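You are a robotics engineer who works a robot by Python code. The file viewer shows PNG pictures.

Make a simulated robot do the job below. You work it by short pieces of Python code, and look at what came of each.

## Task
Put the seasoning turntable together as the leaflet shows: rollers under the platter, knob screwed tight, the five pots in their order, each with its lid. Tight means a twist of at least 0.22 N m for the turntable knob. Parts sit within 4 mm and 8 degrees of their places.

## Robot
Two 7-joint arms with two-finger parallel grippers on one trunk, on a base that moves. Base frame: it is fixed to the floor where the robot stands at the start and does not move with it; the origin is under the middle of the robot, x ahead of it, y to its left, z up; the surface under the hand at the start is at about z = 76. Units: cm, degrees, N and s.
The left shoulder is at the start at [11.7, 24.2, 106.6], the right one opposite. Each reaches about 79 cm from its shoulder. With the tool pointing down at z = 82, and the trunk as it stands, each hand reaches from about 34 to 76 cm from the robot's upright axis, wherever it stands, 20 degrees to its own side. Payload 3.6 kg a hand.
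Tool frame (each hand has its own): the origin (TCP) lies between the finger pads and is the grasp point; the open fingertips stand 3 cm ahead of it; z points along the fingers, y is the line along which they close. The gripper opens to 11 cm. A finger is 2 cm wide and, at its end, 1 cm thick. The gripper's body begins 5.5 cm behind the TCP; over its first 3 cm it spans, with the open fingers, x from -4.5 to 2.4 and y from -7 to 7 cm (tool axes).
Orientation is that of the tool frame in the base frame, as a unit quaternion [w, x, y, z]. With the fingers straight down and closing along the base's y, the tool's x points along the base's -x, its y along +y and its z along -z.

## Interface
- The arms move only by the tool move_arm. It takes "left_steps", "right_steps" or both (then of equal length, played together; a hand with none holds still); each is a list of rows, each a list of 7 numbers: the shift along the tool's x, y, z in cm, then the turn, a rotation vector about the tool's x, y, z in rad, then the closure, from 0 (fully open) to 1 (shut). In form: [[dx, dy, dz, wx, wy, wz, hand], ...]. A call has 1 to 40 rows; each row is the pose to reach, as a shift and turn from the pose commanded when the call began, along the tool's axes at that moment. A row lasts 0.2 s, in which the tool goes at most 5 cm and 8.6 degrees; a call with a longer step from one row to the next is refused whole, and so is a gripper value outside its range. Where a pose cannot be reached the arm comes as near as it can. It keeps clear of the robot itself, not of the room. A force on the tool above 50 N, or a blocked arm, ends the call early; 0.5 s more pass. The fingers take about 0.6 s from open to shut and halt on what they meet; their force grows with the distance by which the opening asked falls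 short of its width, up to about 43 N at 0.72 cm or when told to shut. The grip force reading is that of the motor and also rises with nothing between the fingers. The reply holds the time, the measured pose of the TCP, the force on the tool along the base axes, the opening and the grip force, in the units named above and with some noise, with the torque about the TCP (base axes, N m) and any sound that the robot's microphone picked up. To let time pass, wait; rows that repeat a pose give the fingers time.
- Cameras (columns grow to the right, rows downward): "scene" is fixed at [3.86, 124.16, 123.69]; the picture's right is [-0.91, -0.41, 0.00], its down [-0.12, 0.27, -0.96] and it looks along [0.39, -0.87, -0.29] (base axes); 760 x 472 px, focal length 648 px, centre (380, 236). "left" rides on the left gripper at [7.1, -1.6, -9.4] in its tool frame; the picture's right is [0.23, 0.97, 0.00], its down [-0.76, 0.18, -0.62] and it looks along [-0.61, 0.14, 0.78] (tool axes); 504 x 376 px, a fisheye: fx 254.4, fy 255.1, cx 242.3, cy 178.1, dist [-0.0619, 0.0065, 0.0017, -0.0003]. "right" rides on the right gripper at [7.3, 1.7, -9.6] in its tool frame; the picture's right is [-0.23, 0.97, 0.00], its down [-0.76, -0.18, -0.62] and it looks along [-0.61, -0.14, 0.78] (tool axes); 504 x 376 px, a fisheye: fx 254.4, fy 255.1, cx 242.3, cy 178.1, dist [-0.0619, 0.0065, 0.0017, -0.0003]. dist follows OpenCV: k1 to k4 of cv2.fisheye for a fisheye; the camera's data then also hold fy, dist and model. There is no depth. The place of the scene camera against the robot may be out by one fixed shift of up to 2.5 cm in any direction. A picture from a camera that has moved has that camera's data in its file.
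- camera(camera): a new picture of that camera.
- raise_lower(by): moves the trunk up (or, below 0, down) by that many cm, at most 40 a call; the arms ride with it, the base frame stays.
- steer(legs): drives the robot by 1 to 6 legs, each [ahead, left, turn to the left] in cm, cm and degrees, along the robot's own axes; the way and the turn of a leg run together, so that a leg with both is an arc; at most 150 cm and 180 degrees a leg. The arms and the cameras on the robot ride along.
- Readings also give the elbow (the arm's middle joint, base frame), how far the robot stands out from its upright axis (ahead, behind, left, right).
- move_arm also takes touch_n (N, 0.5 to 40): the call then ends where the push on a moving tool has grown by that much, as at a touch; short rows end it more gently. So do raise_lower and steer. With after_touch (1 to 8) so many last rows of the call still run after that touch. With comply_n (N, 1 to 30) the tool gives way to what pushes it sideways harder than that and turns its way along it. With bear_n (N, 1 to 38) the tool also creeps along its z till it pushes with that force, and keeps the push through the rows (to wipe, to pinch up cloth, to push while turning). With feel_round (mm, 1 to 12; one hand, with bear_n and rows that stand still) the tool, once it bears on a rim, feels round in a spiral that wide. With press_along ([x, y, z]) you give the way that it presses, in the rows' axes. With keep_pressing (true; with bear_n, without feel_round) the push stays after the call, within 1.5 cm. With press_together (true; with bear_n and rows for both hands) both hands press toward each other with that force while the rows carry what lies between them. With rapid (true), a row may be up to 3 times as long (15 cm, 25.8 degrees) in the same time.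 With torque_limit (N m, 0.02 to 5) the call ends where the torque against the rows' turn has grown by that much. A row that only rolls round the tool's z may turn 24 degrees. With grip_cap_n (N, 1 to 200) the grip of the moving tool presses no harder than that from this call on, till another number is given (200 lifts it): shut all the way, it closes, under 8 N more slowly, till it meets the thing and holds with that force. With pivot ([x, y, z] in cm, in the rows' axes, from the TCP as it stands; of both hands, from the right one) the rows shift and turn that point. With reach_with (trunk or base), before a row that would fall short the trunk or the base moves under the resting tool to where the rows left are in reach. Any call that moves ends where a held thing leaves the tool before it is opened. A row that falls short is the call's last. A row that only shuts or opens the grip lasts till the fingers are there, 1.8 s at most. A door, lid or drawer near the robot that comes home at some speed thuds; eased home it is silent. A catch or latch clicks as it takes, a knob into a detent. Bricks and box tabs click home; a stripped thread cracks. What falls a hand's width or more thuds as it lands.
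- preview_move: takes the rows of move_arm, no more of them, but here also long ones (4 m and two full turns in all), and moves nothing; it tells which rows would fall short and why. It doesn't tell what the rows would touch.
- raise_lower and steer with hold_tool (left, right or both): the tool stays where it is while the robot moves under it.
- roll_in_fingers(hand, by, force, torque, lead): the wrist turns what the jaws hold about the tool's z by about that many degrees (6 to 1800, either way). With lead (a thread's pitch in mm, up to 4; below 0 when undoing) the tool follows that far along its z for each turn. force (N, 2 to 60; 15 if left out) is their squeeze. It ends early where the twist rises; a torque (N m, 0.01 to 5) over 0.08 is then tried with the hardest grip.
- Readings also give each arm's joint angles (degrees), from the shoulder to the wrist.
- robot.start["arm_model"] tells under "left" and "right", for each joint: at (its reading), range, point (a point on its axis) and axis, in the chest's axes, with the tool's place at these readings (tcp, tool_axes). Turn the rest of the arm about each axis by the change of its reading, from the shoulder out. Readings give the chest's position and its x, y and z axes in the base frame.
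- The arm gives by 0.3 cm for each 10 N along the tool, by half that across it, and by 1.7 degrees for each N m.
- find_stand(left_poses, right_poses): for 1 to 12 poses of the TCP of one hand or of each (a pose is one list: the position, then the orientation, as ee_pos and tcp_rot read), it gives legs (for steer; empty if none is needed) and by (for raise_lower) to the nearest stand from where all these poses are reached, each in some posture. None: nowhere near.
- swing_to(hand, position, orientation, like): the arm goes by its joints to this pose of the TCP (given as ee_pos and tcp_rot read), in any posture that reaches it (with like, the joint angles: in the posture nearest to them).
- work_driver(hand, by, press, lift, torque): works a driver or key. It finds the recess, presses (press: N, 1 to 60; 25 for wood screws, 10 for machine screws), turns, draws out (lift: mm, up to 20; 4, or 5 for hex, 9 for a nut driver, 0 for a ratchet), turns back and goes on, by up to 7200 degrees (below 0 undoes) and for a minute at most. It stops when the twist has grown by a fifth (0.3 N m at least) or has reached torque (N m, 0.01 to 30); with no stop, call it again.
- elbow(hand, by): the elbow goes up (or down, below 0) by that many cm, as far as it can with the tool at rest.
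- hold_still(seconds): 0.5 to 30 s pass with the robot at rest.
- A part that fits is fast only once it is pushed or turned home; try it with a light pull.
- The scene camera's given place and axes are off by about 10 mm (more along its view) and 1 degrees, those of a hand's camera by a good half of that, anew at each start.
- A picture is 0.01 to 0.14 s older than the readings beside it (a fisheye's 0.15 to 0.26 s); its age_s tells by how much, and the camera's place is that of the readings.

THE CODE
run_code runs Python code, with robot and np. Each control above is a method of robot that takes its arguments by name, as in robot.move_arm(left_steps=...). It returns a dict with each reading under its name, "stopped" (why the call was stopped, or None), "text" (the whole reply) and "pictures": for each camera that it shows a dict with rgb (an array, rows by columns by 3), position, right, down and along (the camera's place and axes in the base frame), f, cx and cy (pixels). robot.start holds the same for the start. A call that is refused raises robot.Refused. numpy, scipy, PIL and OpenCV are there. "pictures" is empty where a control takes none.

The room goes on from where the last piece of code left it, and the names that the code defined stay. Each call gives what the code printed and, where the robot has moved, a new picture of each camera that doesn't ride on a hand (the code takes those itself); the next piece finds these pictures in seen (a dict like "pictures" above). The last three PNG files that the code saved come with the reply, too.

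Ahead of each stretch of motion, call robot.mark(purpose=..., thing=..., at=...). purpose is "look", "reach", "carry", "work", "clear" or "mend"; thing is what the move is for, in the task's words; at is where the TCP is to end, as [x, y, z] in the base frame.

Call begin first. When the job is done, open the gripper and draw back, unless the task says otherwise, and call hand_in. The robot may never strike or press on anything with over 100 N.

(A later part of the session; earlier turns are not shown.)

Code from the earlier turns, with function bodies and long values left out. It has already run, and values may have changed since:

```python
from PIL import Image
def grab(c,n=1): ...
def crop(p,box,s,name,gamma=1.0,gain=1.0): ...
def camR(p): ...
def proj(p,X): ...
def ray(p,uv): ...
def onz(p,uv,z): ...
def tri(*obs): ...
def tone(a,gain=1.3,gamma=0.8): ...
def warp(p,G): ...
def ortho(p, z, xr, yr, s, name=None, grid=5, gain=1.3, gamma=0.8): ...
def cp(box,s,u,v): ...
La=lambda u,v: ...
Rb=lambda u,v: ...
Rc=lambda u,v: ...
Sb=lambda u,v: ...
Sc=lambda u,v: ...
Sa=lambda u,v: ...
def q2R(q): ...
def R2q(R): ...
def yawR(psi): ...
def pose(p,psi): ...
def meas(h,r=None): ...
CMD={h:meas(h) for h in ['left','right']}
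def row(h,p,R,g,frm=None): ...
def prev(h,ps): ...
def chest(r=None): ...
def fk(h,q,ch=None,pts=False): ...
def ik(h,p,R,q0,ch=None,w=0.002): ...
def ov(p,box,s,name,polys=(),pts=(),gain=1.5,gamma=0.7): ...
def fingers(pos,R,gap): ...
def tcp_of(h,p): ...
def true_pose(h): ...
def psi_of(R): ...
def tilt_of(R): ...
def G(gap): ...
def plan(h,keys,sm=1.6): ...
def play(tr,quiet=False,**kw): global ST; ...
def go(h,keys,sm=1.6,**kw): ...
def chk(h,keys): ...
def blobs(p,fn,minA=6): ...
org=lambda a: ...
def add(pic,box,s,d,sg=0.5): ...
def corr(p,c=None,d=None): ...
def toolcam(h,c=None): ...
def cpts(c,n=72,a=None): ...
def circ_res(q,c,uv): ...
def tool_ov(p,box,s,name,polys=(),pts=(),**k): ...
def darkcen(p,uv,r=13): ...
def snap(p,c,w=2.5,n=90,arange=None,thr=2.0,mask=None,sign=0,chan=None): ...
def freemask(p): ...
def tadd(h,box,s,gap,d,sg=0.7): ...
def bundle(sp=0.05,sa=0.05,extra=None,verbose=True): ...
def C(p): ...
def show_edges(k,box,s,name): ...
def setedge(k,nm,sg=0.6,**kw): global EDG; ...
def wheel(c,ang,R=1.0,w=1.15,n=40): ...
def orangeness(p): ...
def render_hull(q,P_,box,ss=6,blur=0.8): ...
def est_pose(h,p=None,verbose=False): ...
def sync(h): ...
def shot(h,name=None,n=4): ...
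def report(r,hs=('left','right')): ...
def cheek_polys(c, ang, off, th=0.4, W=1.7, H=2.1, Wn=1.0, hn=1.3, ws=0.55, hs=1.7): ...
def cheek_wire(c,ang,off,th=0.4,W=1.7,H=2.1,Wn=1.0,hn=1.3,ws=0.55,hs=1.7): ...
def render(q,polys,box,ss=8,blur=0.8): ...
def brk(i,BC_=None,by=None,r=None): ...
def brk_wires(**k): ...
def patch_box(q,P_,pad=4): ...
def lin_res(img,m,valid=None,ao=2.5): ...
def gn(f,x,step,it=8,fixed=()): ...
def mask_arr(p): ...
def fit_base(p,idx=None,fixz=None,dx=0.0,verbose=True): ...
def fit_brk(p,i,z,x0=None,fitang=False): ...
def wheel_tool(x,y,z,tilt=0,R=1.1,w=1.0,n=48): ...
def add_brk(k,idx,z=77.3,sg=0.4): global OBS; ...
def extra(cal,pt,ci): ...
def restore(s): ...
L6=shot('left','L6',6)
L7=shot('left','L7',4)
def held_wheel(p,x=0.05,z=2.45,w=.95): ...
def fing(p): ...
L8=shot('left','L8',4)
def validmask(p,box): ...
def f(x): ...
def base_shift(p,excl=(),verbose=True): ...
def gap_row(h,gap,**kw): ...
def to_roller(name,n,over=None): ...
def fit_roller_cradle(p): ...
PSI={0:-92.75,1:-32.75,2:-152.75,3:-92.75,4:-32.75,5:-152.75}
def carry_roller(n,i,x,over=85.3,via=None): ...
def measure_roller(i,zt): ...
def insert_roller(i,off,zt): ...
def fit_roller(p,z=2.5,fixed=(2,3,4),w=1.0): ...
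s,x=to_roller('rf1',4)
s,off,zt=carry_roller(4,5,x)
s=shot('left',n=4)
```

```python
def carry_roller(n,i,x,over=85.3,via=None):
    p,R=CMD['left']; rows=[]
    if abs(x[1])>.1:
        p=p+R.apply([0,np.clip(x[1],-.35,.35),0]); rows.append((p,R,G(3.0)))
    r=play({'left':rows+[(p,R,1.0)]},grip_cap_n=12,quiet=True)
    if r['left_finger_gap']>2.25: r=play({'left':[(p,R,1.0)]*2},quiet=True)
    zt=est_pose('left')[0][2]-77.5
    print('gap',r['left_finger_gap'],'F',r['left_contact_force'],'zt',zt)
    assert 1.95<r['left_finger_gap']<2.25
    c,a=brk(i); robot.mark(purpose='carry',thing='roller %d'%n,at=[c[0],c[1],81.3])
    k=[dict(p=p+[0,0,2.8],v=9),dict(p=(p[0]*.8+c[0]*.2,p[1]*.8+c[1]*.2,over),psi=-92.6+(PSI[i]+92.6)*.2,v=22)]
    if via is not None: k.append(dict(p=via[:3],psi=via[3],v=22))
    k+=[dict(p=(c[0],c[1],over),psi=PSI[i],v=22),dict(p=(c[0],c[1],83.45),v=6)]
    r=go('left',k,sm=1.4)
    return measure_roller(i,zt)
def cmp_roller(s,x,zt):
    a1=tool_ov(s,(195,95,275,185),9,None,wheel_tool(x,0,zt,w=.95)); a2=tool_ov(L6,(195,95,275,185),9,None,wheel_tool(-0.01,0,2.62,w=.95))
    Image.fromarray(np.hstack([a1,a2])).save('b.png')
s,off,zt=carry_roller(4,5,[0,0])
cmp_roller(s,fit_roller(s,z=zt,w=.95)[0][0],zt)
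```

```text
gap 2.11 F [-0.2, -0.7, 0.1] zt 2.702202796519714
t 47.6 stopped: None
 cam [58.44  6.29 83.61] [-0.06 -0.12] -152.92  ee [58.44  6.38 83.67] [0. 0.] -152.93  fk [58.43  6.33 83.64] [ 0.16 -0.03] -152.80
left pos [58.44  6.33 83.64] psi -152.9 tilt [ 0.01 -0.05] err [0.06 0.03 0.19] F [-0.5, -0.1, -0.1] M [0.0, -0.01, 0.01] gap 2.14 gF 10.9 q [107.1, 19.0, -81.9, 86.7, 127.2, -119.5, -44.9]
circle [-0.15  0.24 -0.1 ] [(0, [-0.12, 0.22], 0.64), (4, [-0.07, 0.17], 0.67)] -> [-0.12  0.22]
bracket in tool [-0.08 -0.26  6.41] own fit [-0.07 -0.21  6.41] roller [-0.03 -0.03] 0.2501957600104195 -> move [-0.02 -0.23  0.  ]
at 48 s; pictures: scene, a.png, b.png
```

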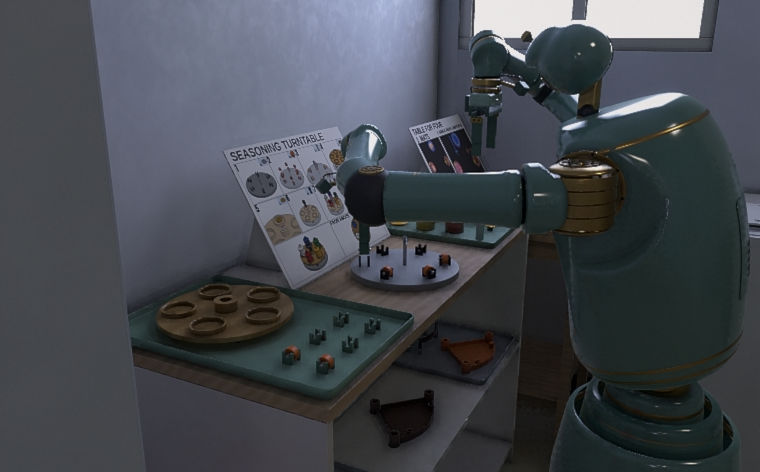

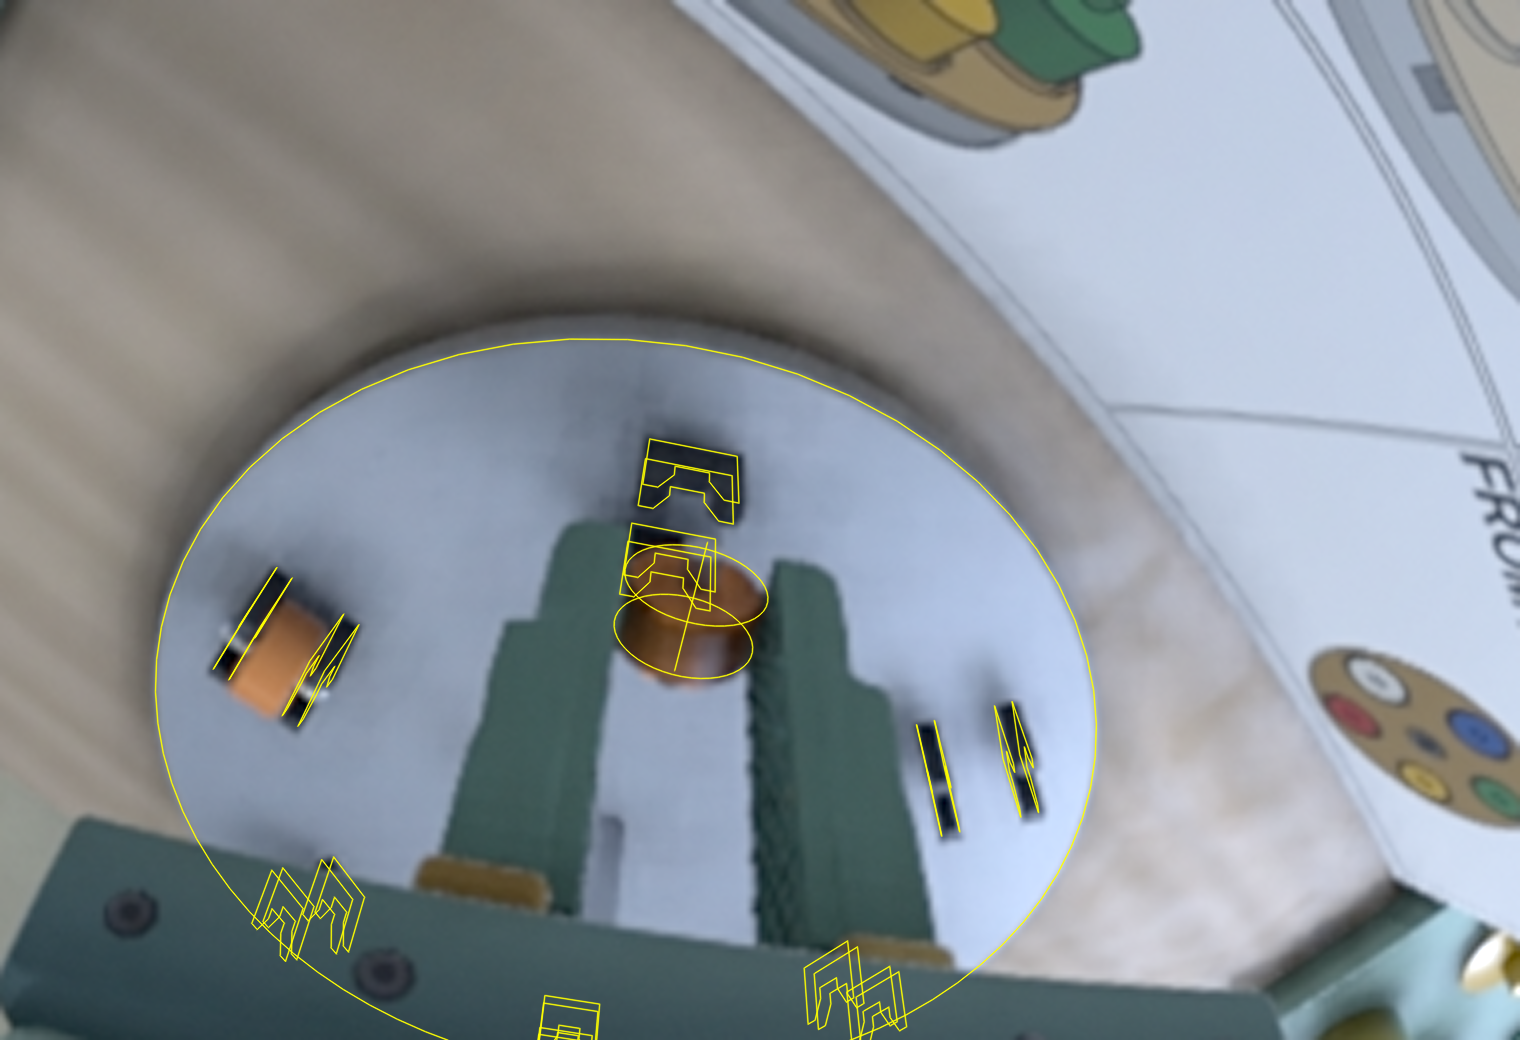

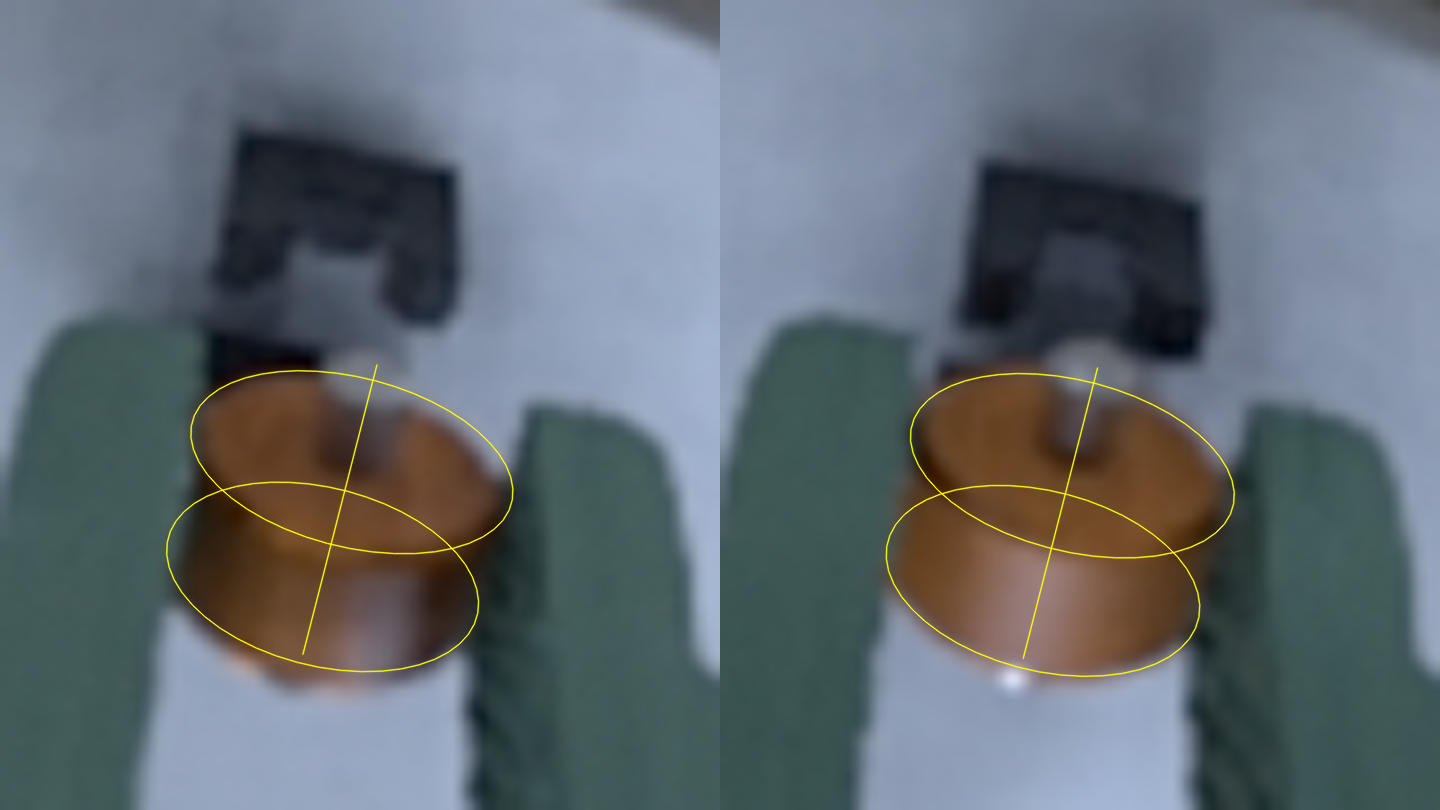

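```python
dz=insert_roller(5,np.array([0.10,-0.21,0]),zt)
```

```text
t 49.2 stopped: stopped in row 6 (left hand): the force on the tool changed by as much as was asked; the commanded pose now lies on the row's line, as far along as the tool got
 cam [58.48  6.56 82.8 ] [-0.13 -0.29] -152.81  ee [58.48  6.55 82.69] [-0.11 -0.03] -152.93  fk [58.38  6.53 82.77] [-0.02 -0.13] -152.85
left pos [58.46  6.55 82.75] psi -152.9 tilt [-0.1  -0.15] err [0.1  0.01 1.87] F [-0.7, -0.3, -0.4] M [-0.02, 0.05, 0.01] gap 2.14 gF 10.6 q [105.9, 19.4, -81.8, 87.0, 126.0, -118.9, -45.5]
{'stopped in row 6 (left hand)': "the force on the tool changed by as much as was asked; the commanded pose now lies on the row's line, as far along as the tool got"}
above seat 1.330206902185708
at 49 s; pictures: scene, a.png
```

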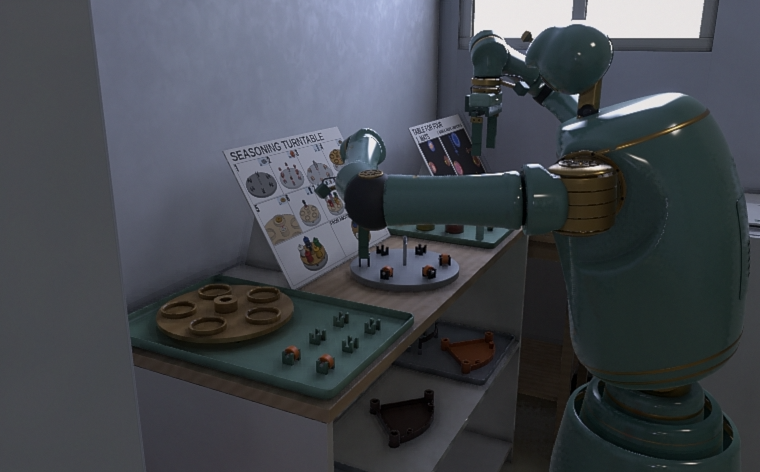

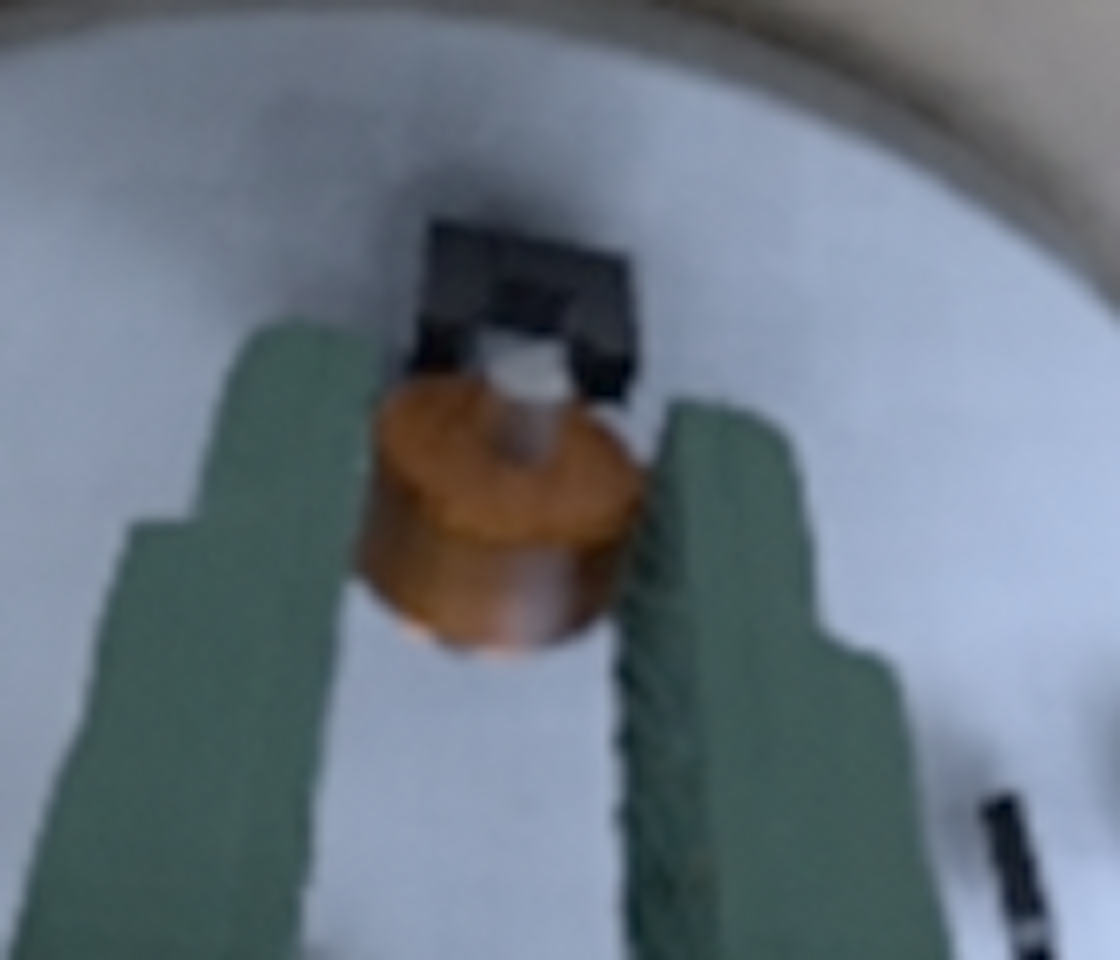

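```python
s2,off2,_=measure_roller(5,zt)
a1=ov(C(s2),(195,95,275,185),6,None); a2=ov(C(L7),(195,95,275,185),6,None); a3=ov(C(L8),(195,95,275,185),6,None)
Image.fromarray(np.hstack([a1,a2,a3])).save('b.png')
R4=shot('right',n=6)
u=proj(C(R4),brk(5)[0]+[0,0,2]).astype(int)
ov(C(R4),(u[0]-25,u[1]-25,u[0]+25,u[1]+25),18,'c.png',[(w,(0,255,255)) for w in brk_wires()]+held_wheel(s2,-.16,zt))
```

```text
circle [-0.18  0.14 -0.11] [(0, [-0.12, 0.13], 0.63), (4, [-0.09, 0.11], 0.7)] -> [-0.15  0.13]
bracket in tool [-0.25 -0.01  5.53] own fit [-0.23  0.06  5.53] roller [-0.06 -0.02] 0.23986207036624924 -> move [-0.16  0.01  0.  ]
at 49 s; pictures: a.png, b.png, c.png
```

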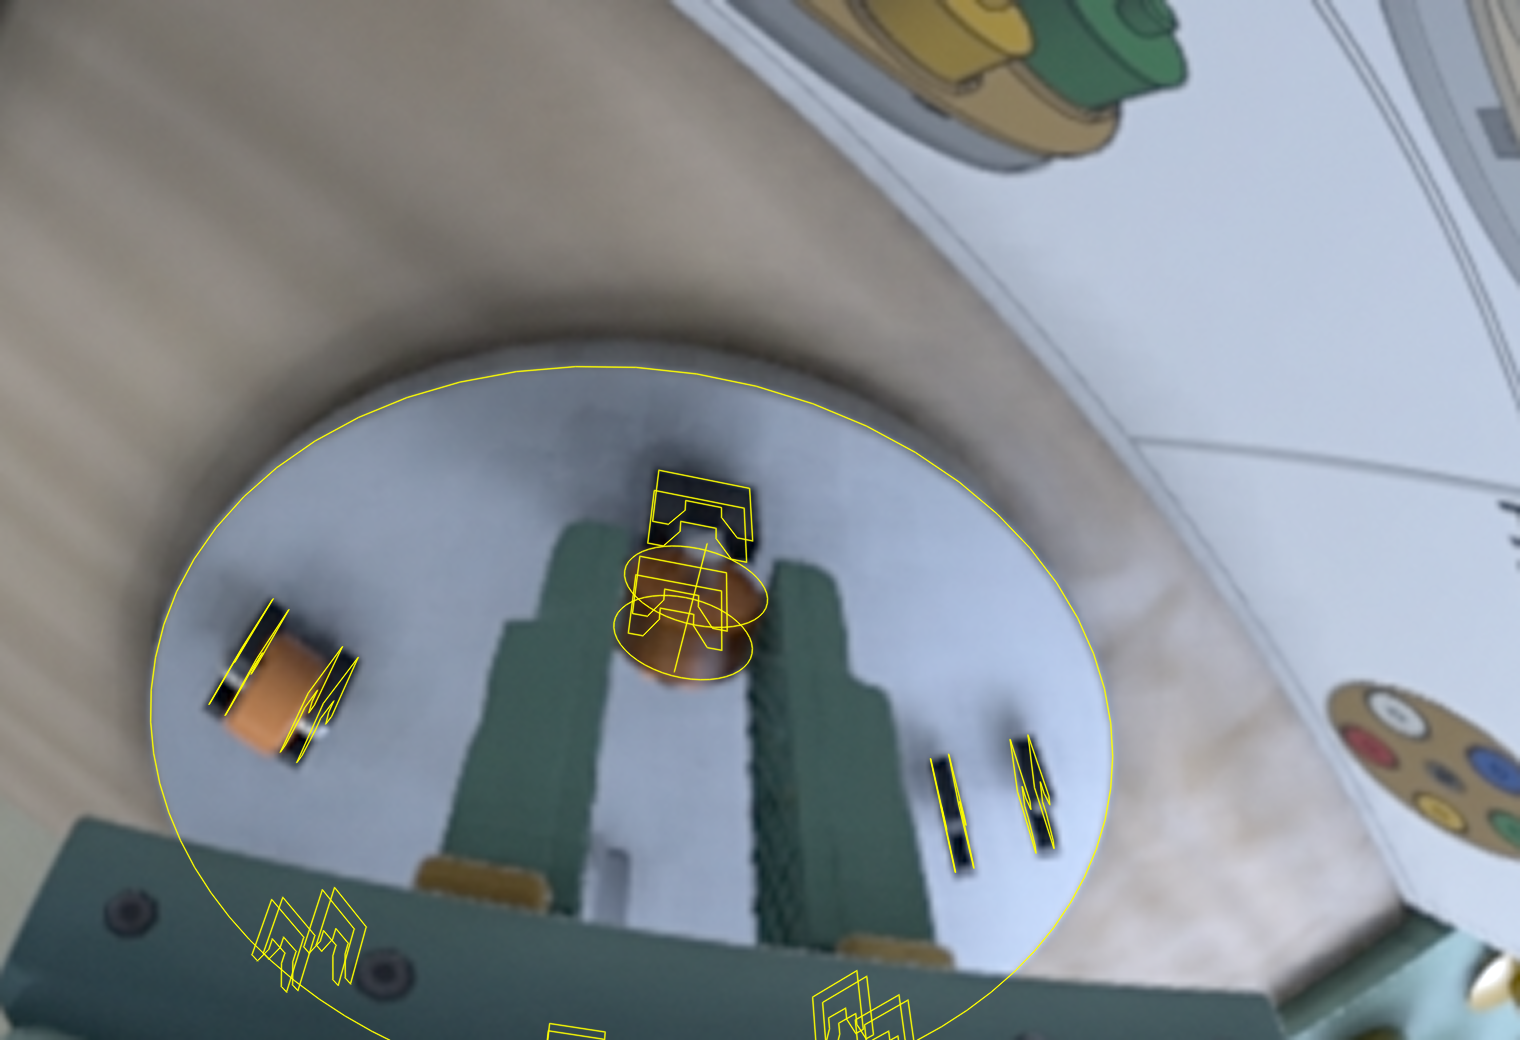

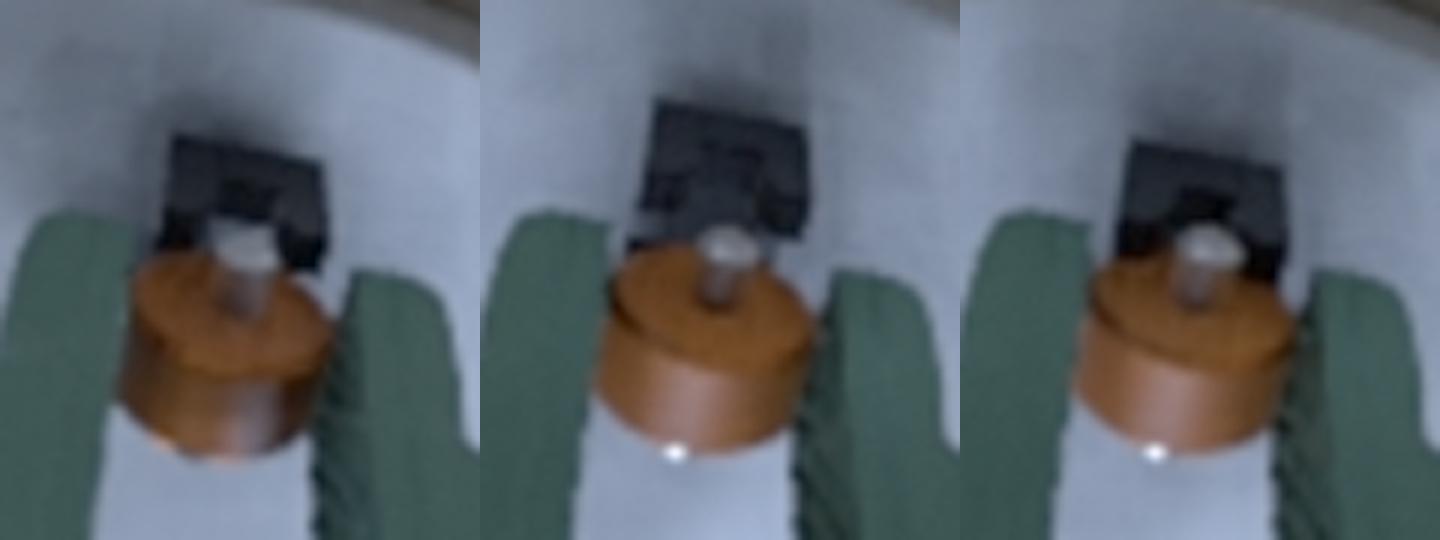

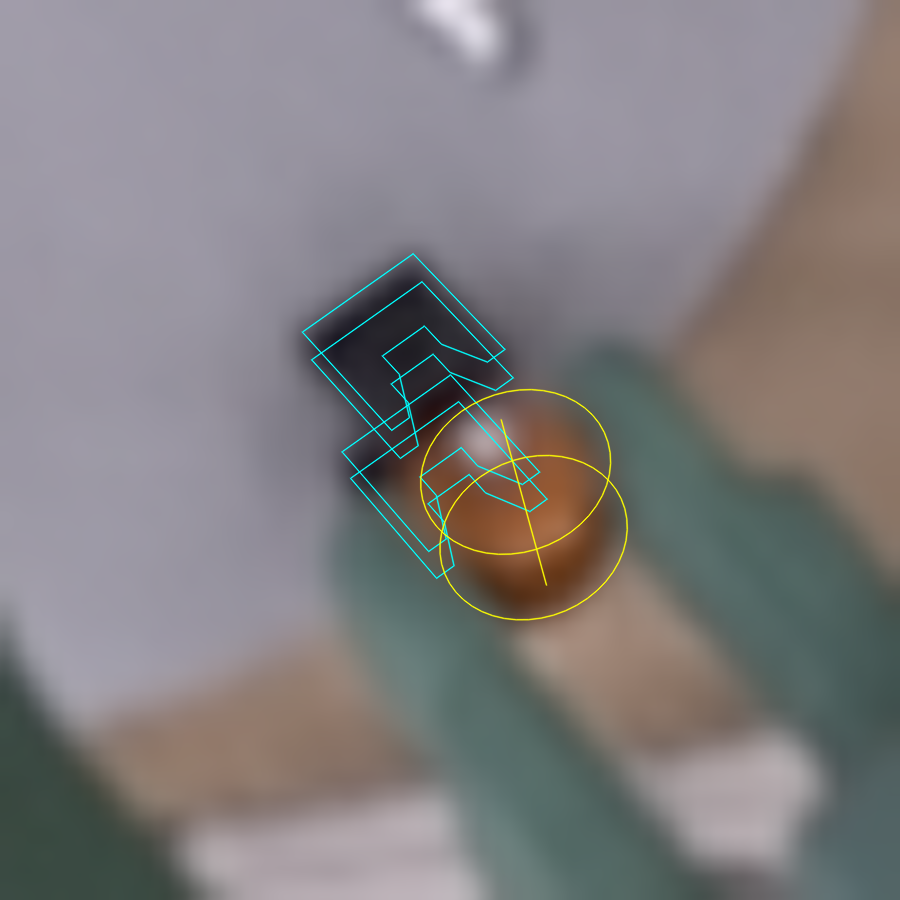

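```python
p,R=CMD['left']; p1=p+R.apply([-0.14,0.02,0]); seat=78.72+zt
robot.mark(purpose='mend',thing='roller 4',at=[p1[0],p1[1],seat])
r=go('left',[dict(p=(p1[0],p1[1],p[2]+.08),t=0.25),dict(p=(p1[0],p1[1],seat-.35),v=1.5)],sm=1.0,touch_n=4.5)
s=shot('left',n=3); print('above seat',s['tcp'][0][2]-seat); crop(s,(170,90,310,210),8,'a.png',0.7,1.5)
```

```text
t 51.5 stopped: stopped in row 9 (left hand): the force on the tool changed by as much as was asked; the commanded pose now lies on the row's line, as far along as the tool got
 cam [58.31  6.47 81.43] [ 0.02 -0.21] -152.79  ee [58.3   6.45 81.49] [ 0.03 -0.11] -152.82  fk [58.33  6.55 81.41] [ 0.19 -0.1 ] -152.80
left pos [58.31  6.48 81.45] psi -152.8 tilt [ 0.06 -0.14] err [-0.03  0.02  0.38] F [1.9, -1.7, -0.8] M [-0.06, -0.02, 0.01] gap 2.14 gF 11.1 q [104.2, 19.6, -81.9, 87.5, 123.6, -117.7, -46.0]
{'stopped in row 9 (left hand)': "the force on the tool changed by as much as was asked; the commanded pose now lies on the row's line, as far along as the tool got"}
above seat 0.02706365019773216
at 52 s; pictures: scene, a.png
```

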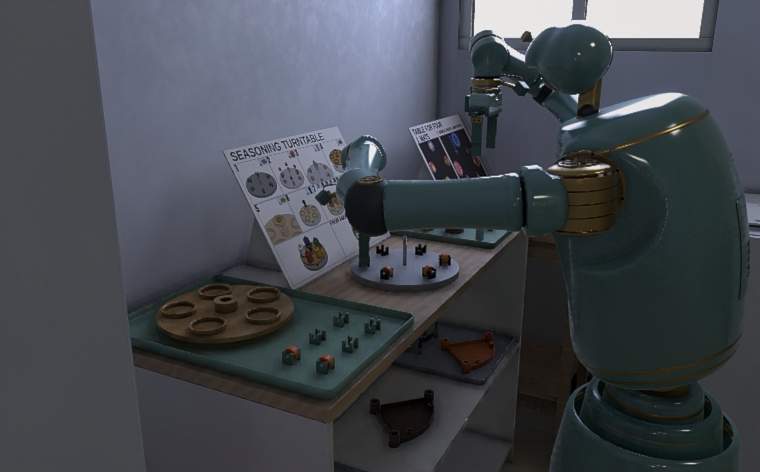

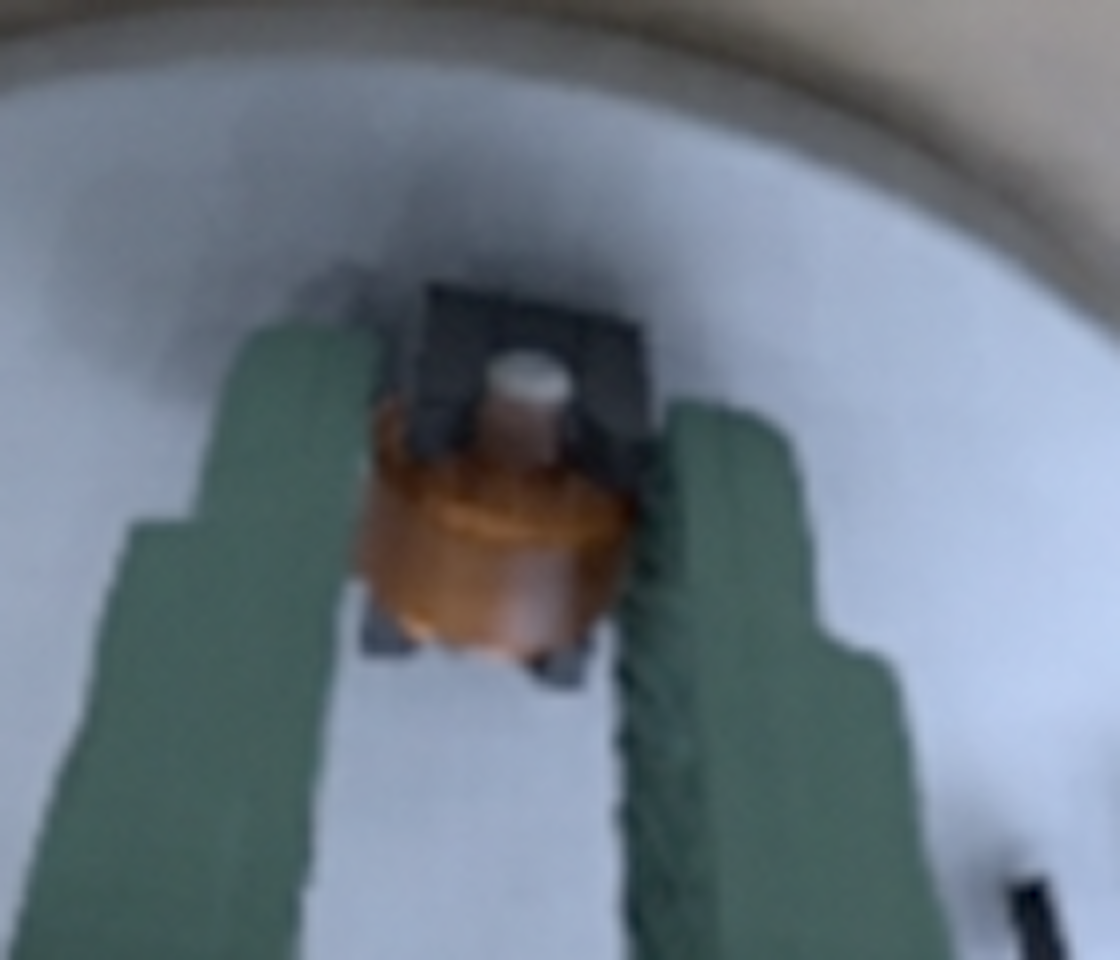

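```python
s,x=to_roller('rf2',5)
assert np.abs(x).max()<0.45
s,off,zt=carry_roller(5,4,x)
cmp_roller(s,0.0,zt)
```

```text
t 55.4 stopped: None
 cam [51.17 47.23 80.01] [ 0.27 -0.02] -93.13  ee [51.19 47.32 80.09] [0.17 0.16] -93.08  fk [51.11 47.2  80.15] [0.27 0.11] -93.04
left pos [51.16 47.26 80.07] psi -93.1 tilt [0.23 0.08] err [ 0.1   0.1  -0.05] F [0.5, -0.5, -0.9] M [-0.02, 0.0, 0.0] gap 3.92 gF 0.1 q [101.6, 79.0, -82.6, 99.1, 122.7, -108.2, -38.4]
roller in tool [ 0.07 -0.08] 0.11040295
gap 2.11 F [-2.3, -1.2, 0.5] zt 2.6642355299400577
t 60.9 stopped: None
 cam [58.11 -2.22 83.55] [ 0.08 -0.13] -32.84  ee [58.03 -2.34 83.43] [ 0.11 -0.03] -32.63  fk [58.09 -2.2  83.51] [ 0.1  -0.03] -32.70
left pos [58.07 -2.26 83.5 ] psi -32.7 tilt [ 0.1  -0.07] err [ 0.11 -0.07  0.05] F [-0.4, -0.4, 0.7] M [-0.02, 0.0, -0.01] gap 2.11 gF 11.0 q [119.5, 4.4, -99.1, 75.4, 132.4, -101.5, 68.5]
circle [ 0.02  0.09 -0.22] [(3, [0.04, 0.15], 1.0), (5, [0.06, 0.11], 0.58)] -> [0.03 0.11]
bracket in tool [0.18 0.11 6.39] own fit [0.17 0.07 6.39] roller [-0.01  0.  ] 0.20791221816876673 -> move [0.22 0.1  0.  ]
at 61 s; pictures: scene, a.png, b.png
```

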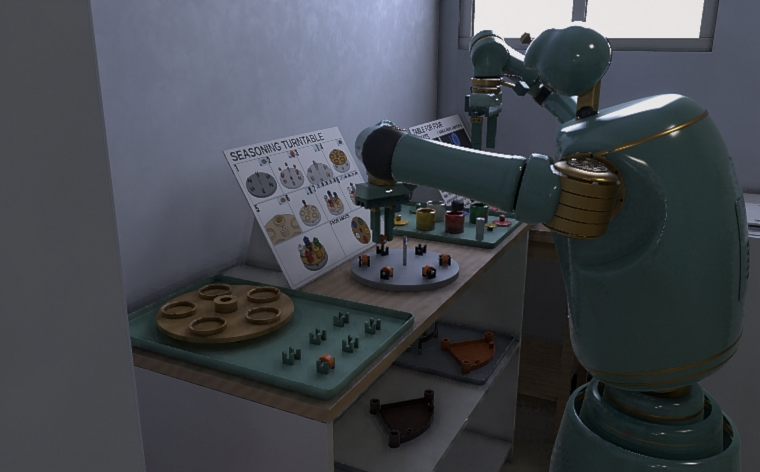

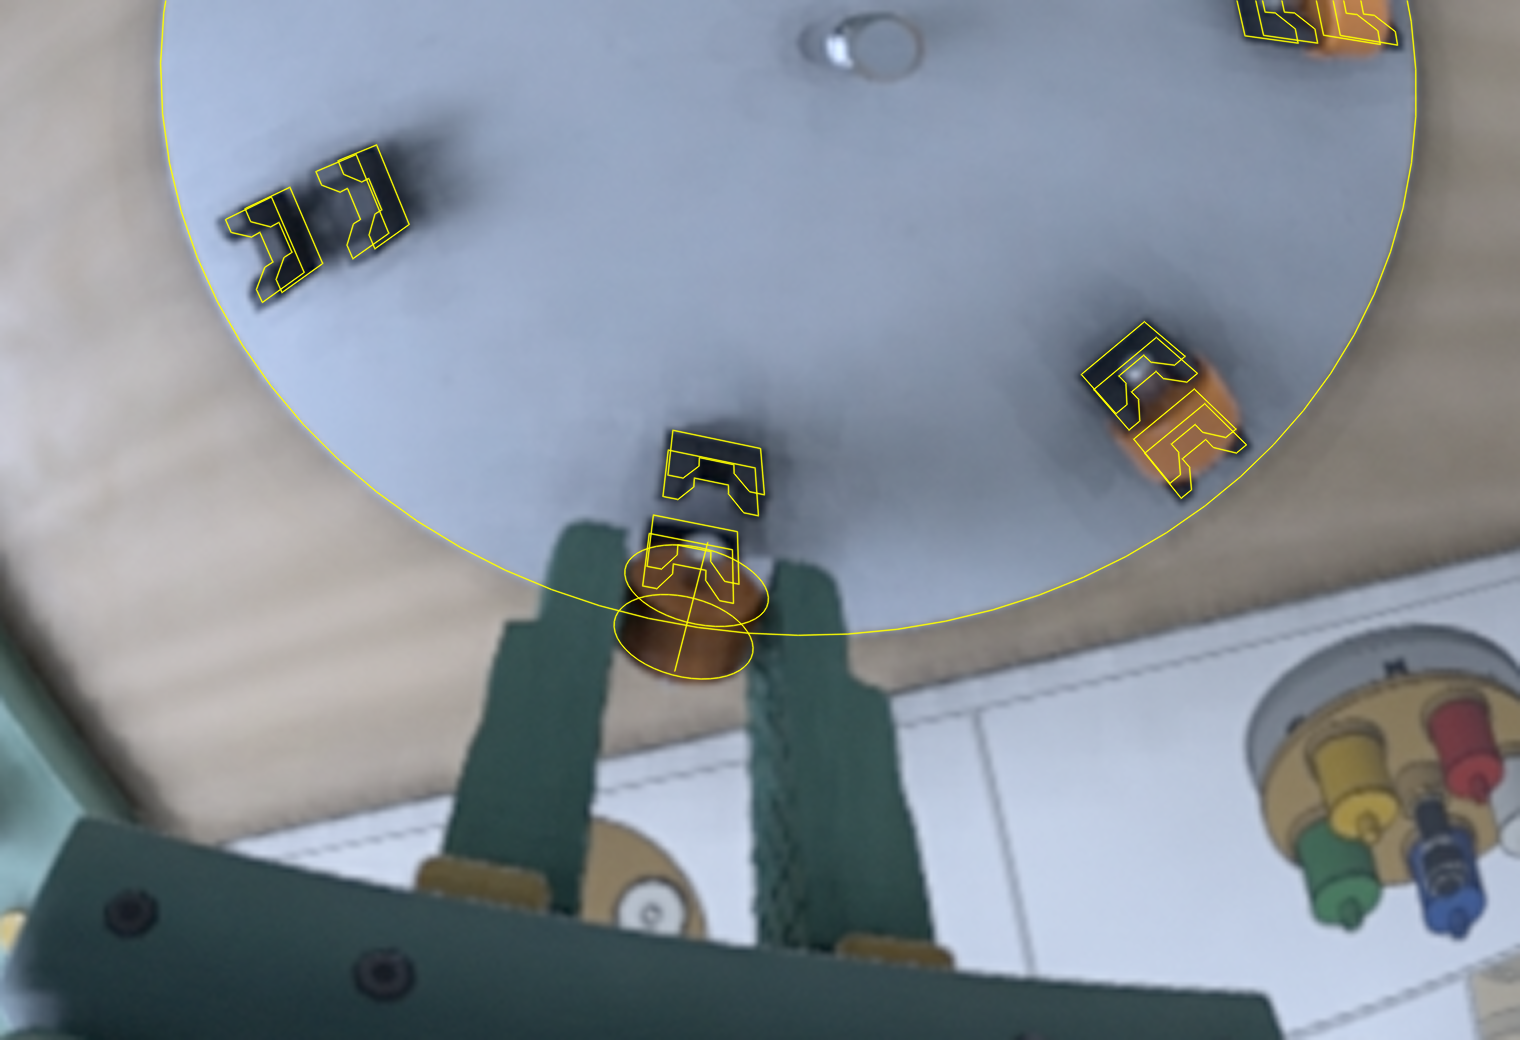

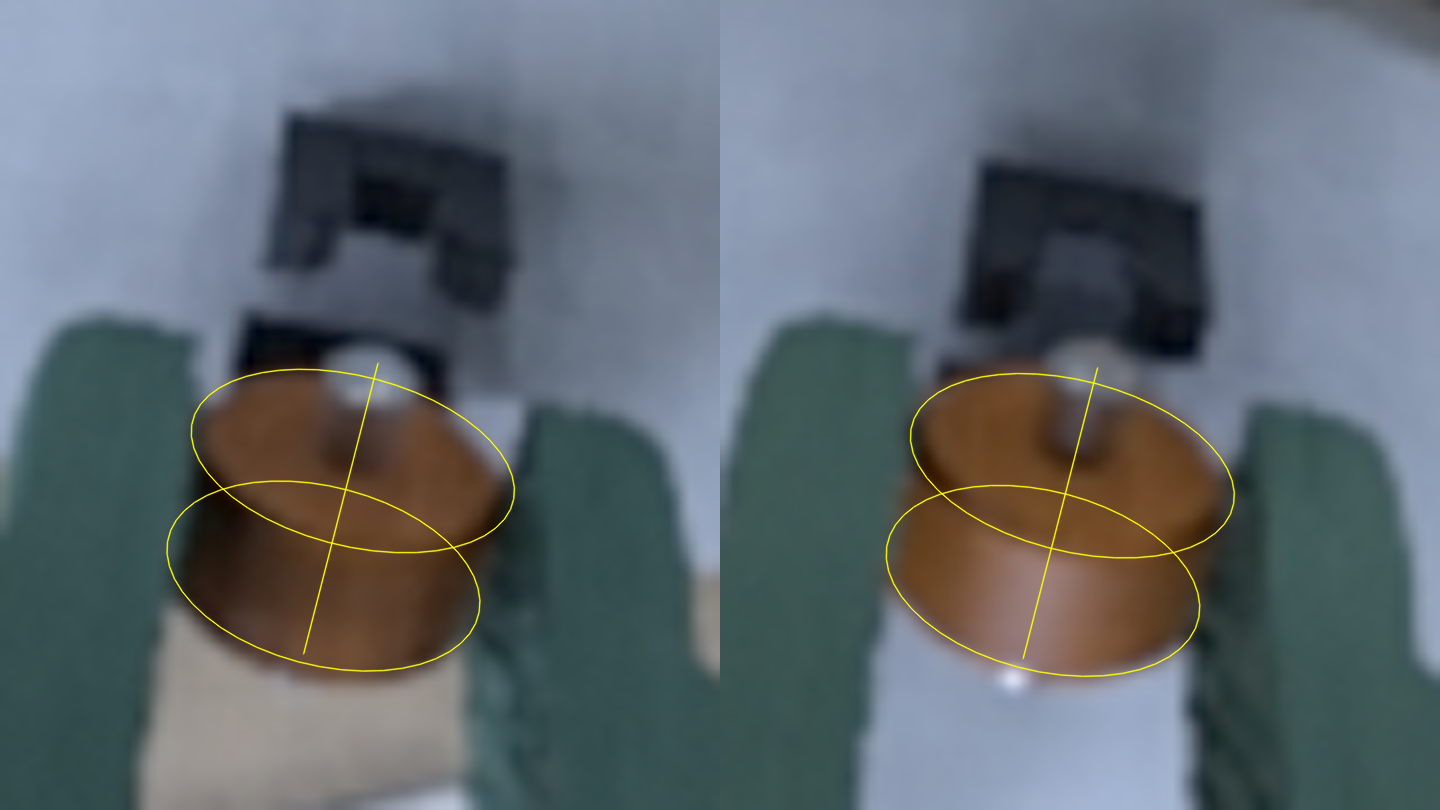

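```python
dz=insert_roller(4,np.array([0.2,0.08,0]),zt)
```

```text
t 63.5 stopped: stopped in row 10 (left hand): the force on the tool changed by as much as was asked; the commanded pose now lies on the row's line, as far along as the tool got
 cam [57.86 -2.04 81.47] [ 0.26 -0.12] -32.83  ee [57.93 -2.   81.41] [ 0.08 -0.14] -32.77  fk [57.95 -1.87 81.47] [ 0.14 -0.07] -32.74
left pos [57.91 -1.99 81.45] psi -32.8 tilt [ 0.16 -0.12] err [0.07 0.03 0.46] F [-0.3, 0.1, -0.5] M [0.0, 0.0, -0.02] gap 2.11 gF 11.2 q [117.3, 5.1, -99.7, 76.6, 129.4, -99.5, 68.2]
{'stopped in row 10 (left hand)': "the force on the tool changed by as much as was asked; the commanded pose now lies on the row's line, as far along as the tool got"}
above seat 0.06375825723858952
at 63 s; pictures: scene, a.png
```

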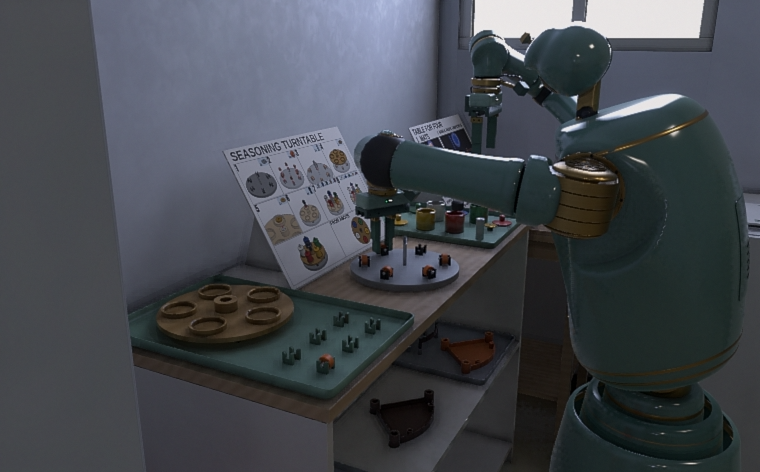

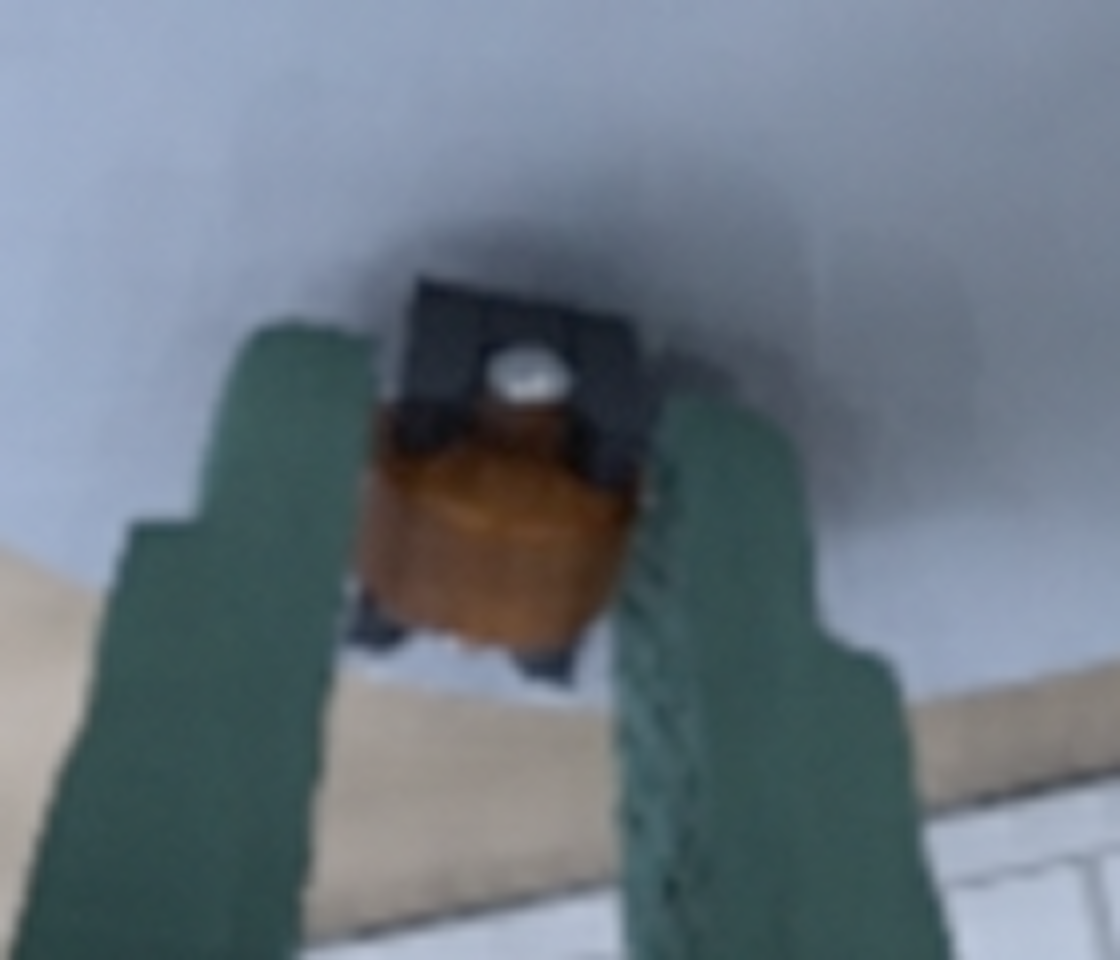

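```python
c,a=brk(3)
print(chk('left',[dict(p=(c[0],c[1],89),psi=-92.75),dict(p=(c[0],c[1],81.3))]))
s,x=to_roller('rn2',6)
assert np.abs(x).max()<0.45
s,off,zt=carry_roller(6,3,x,over=89.0)
cmp_roller(s,0.0,zt)
```

```text
(12, 'every row is in reach')
t 67.9 stopped: None
 cam [45.25 47.47 80.32] [-0.07 -0.16] -92.49  ee [45.23 47.39 80.12] [-0.08 -0.08] -92.43  fk [45.16 47.52 80.3 ] [-0.07  0.  ] -92.56
left pos [45.22 47.45 80.24] psi -92.5 tilt [-0.07 -0.09] err [0.1  0.03 0.12] F [0.6, 0.0, 0.6] M [0.0, 0.02, -0.01] gap 4.01 gF 0.1 q [106.5, 89.9, -88.0, 111.6, 123.5, -107.2, -36.7]
roller in tool [-0.17 -0.13] 0.11318516
gap 2.16 F [0.4, 0.0, -0.2] zt 2.7554192207574744
t 74.2 stopped: None
 cam [50.26 -6.03 83.57] [ 0.07 -0.04] -92.82  ee [50.35 -6.04 83.53] [0.17 0.16] -92.84  fk [50.16 -6.04 83.65] [0.05 0.09] -92.85
left pos [50.27 -6.04 83.57] psi -92.8 tilt [0.1  0.06] err [-0.13  0.04  0.12] F [-0.4, -0.1, 0.6] M [-0.03, -0.05, -0.01] gap 2.16 gF 9.3 q [116.3, 2.3, -92.2, 89.0, 129.9, -107.0, 27.7]
circle [-0.1   0.11 -0.03] [(2, [-0.15, 0.07], 0.59), (4, [-0.19, 0.16], 0.58)] -> [-0.1   0.11]
bracket in tool [0.05 0.02 6.28] own fit [ 0.01 -0.02  6.28] roller [-0.1  -0.01] 0.23592211837282867 -> move [0.19 0.03 0.  ]
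at 74 s; pictures: scene, a.png, b.png
```

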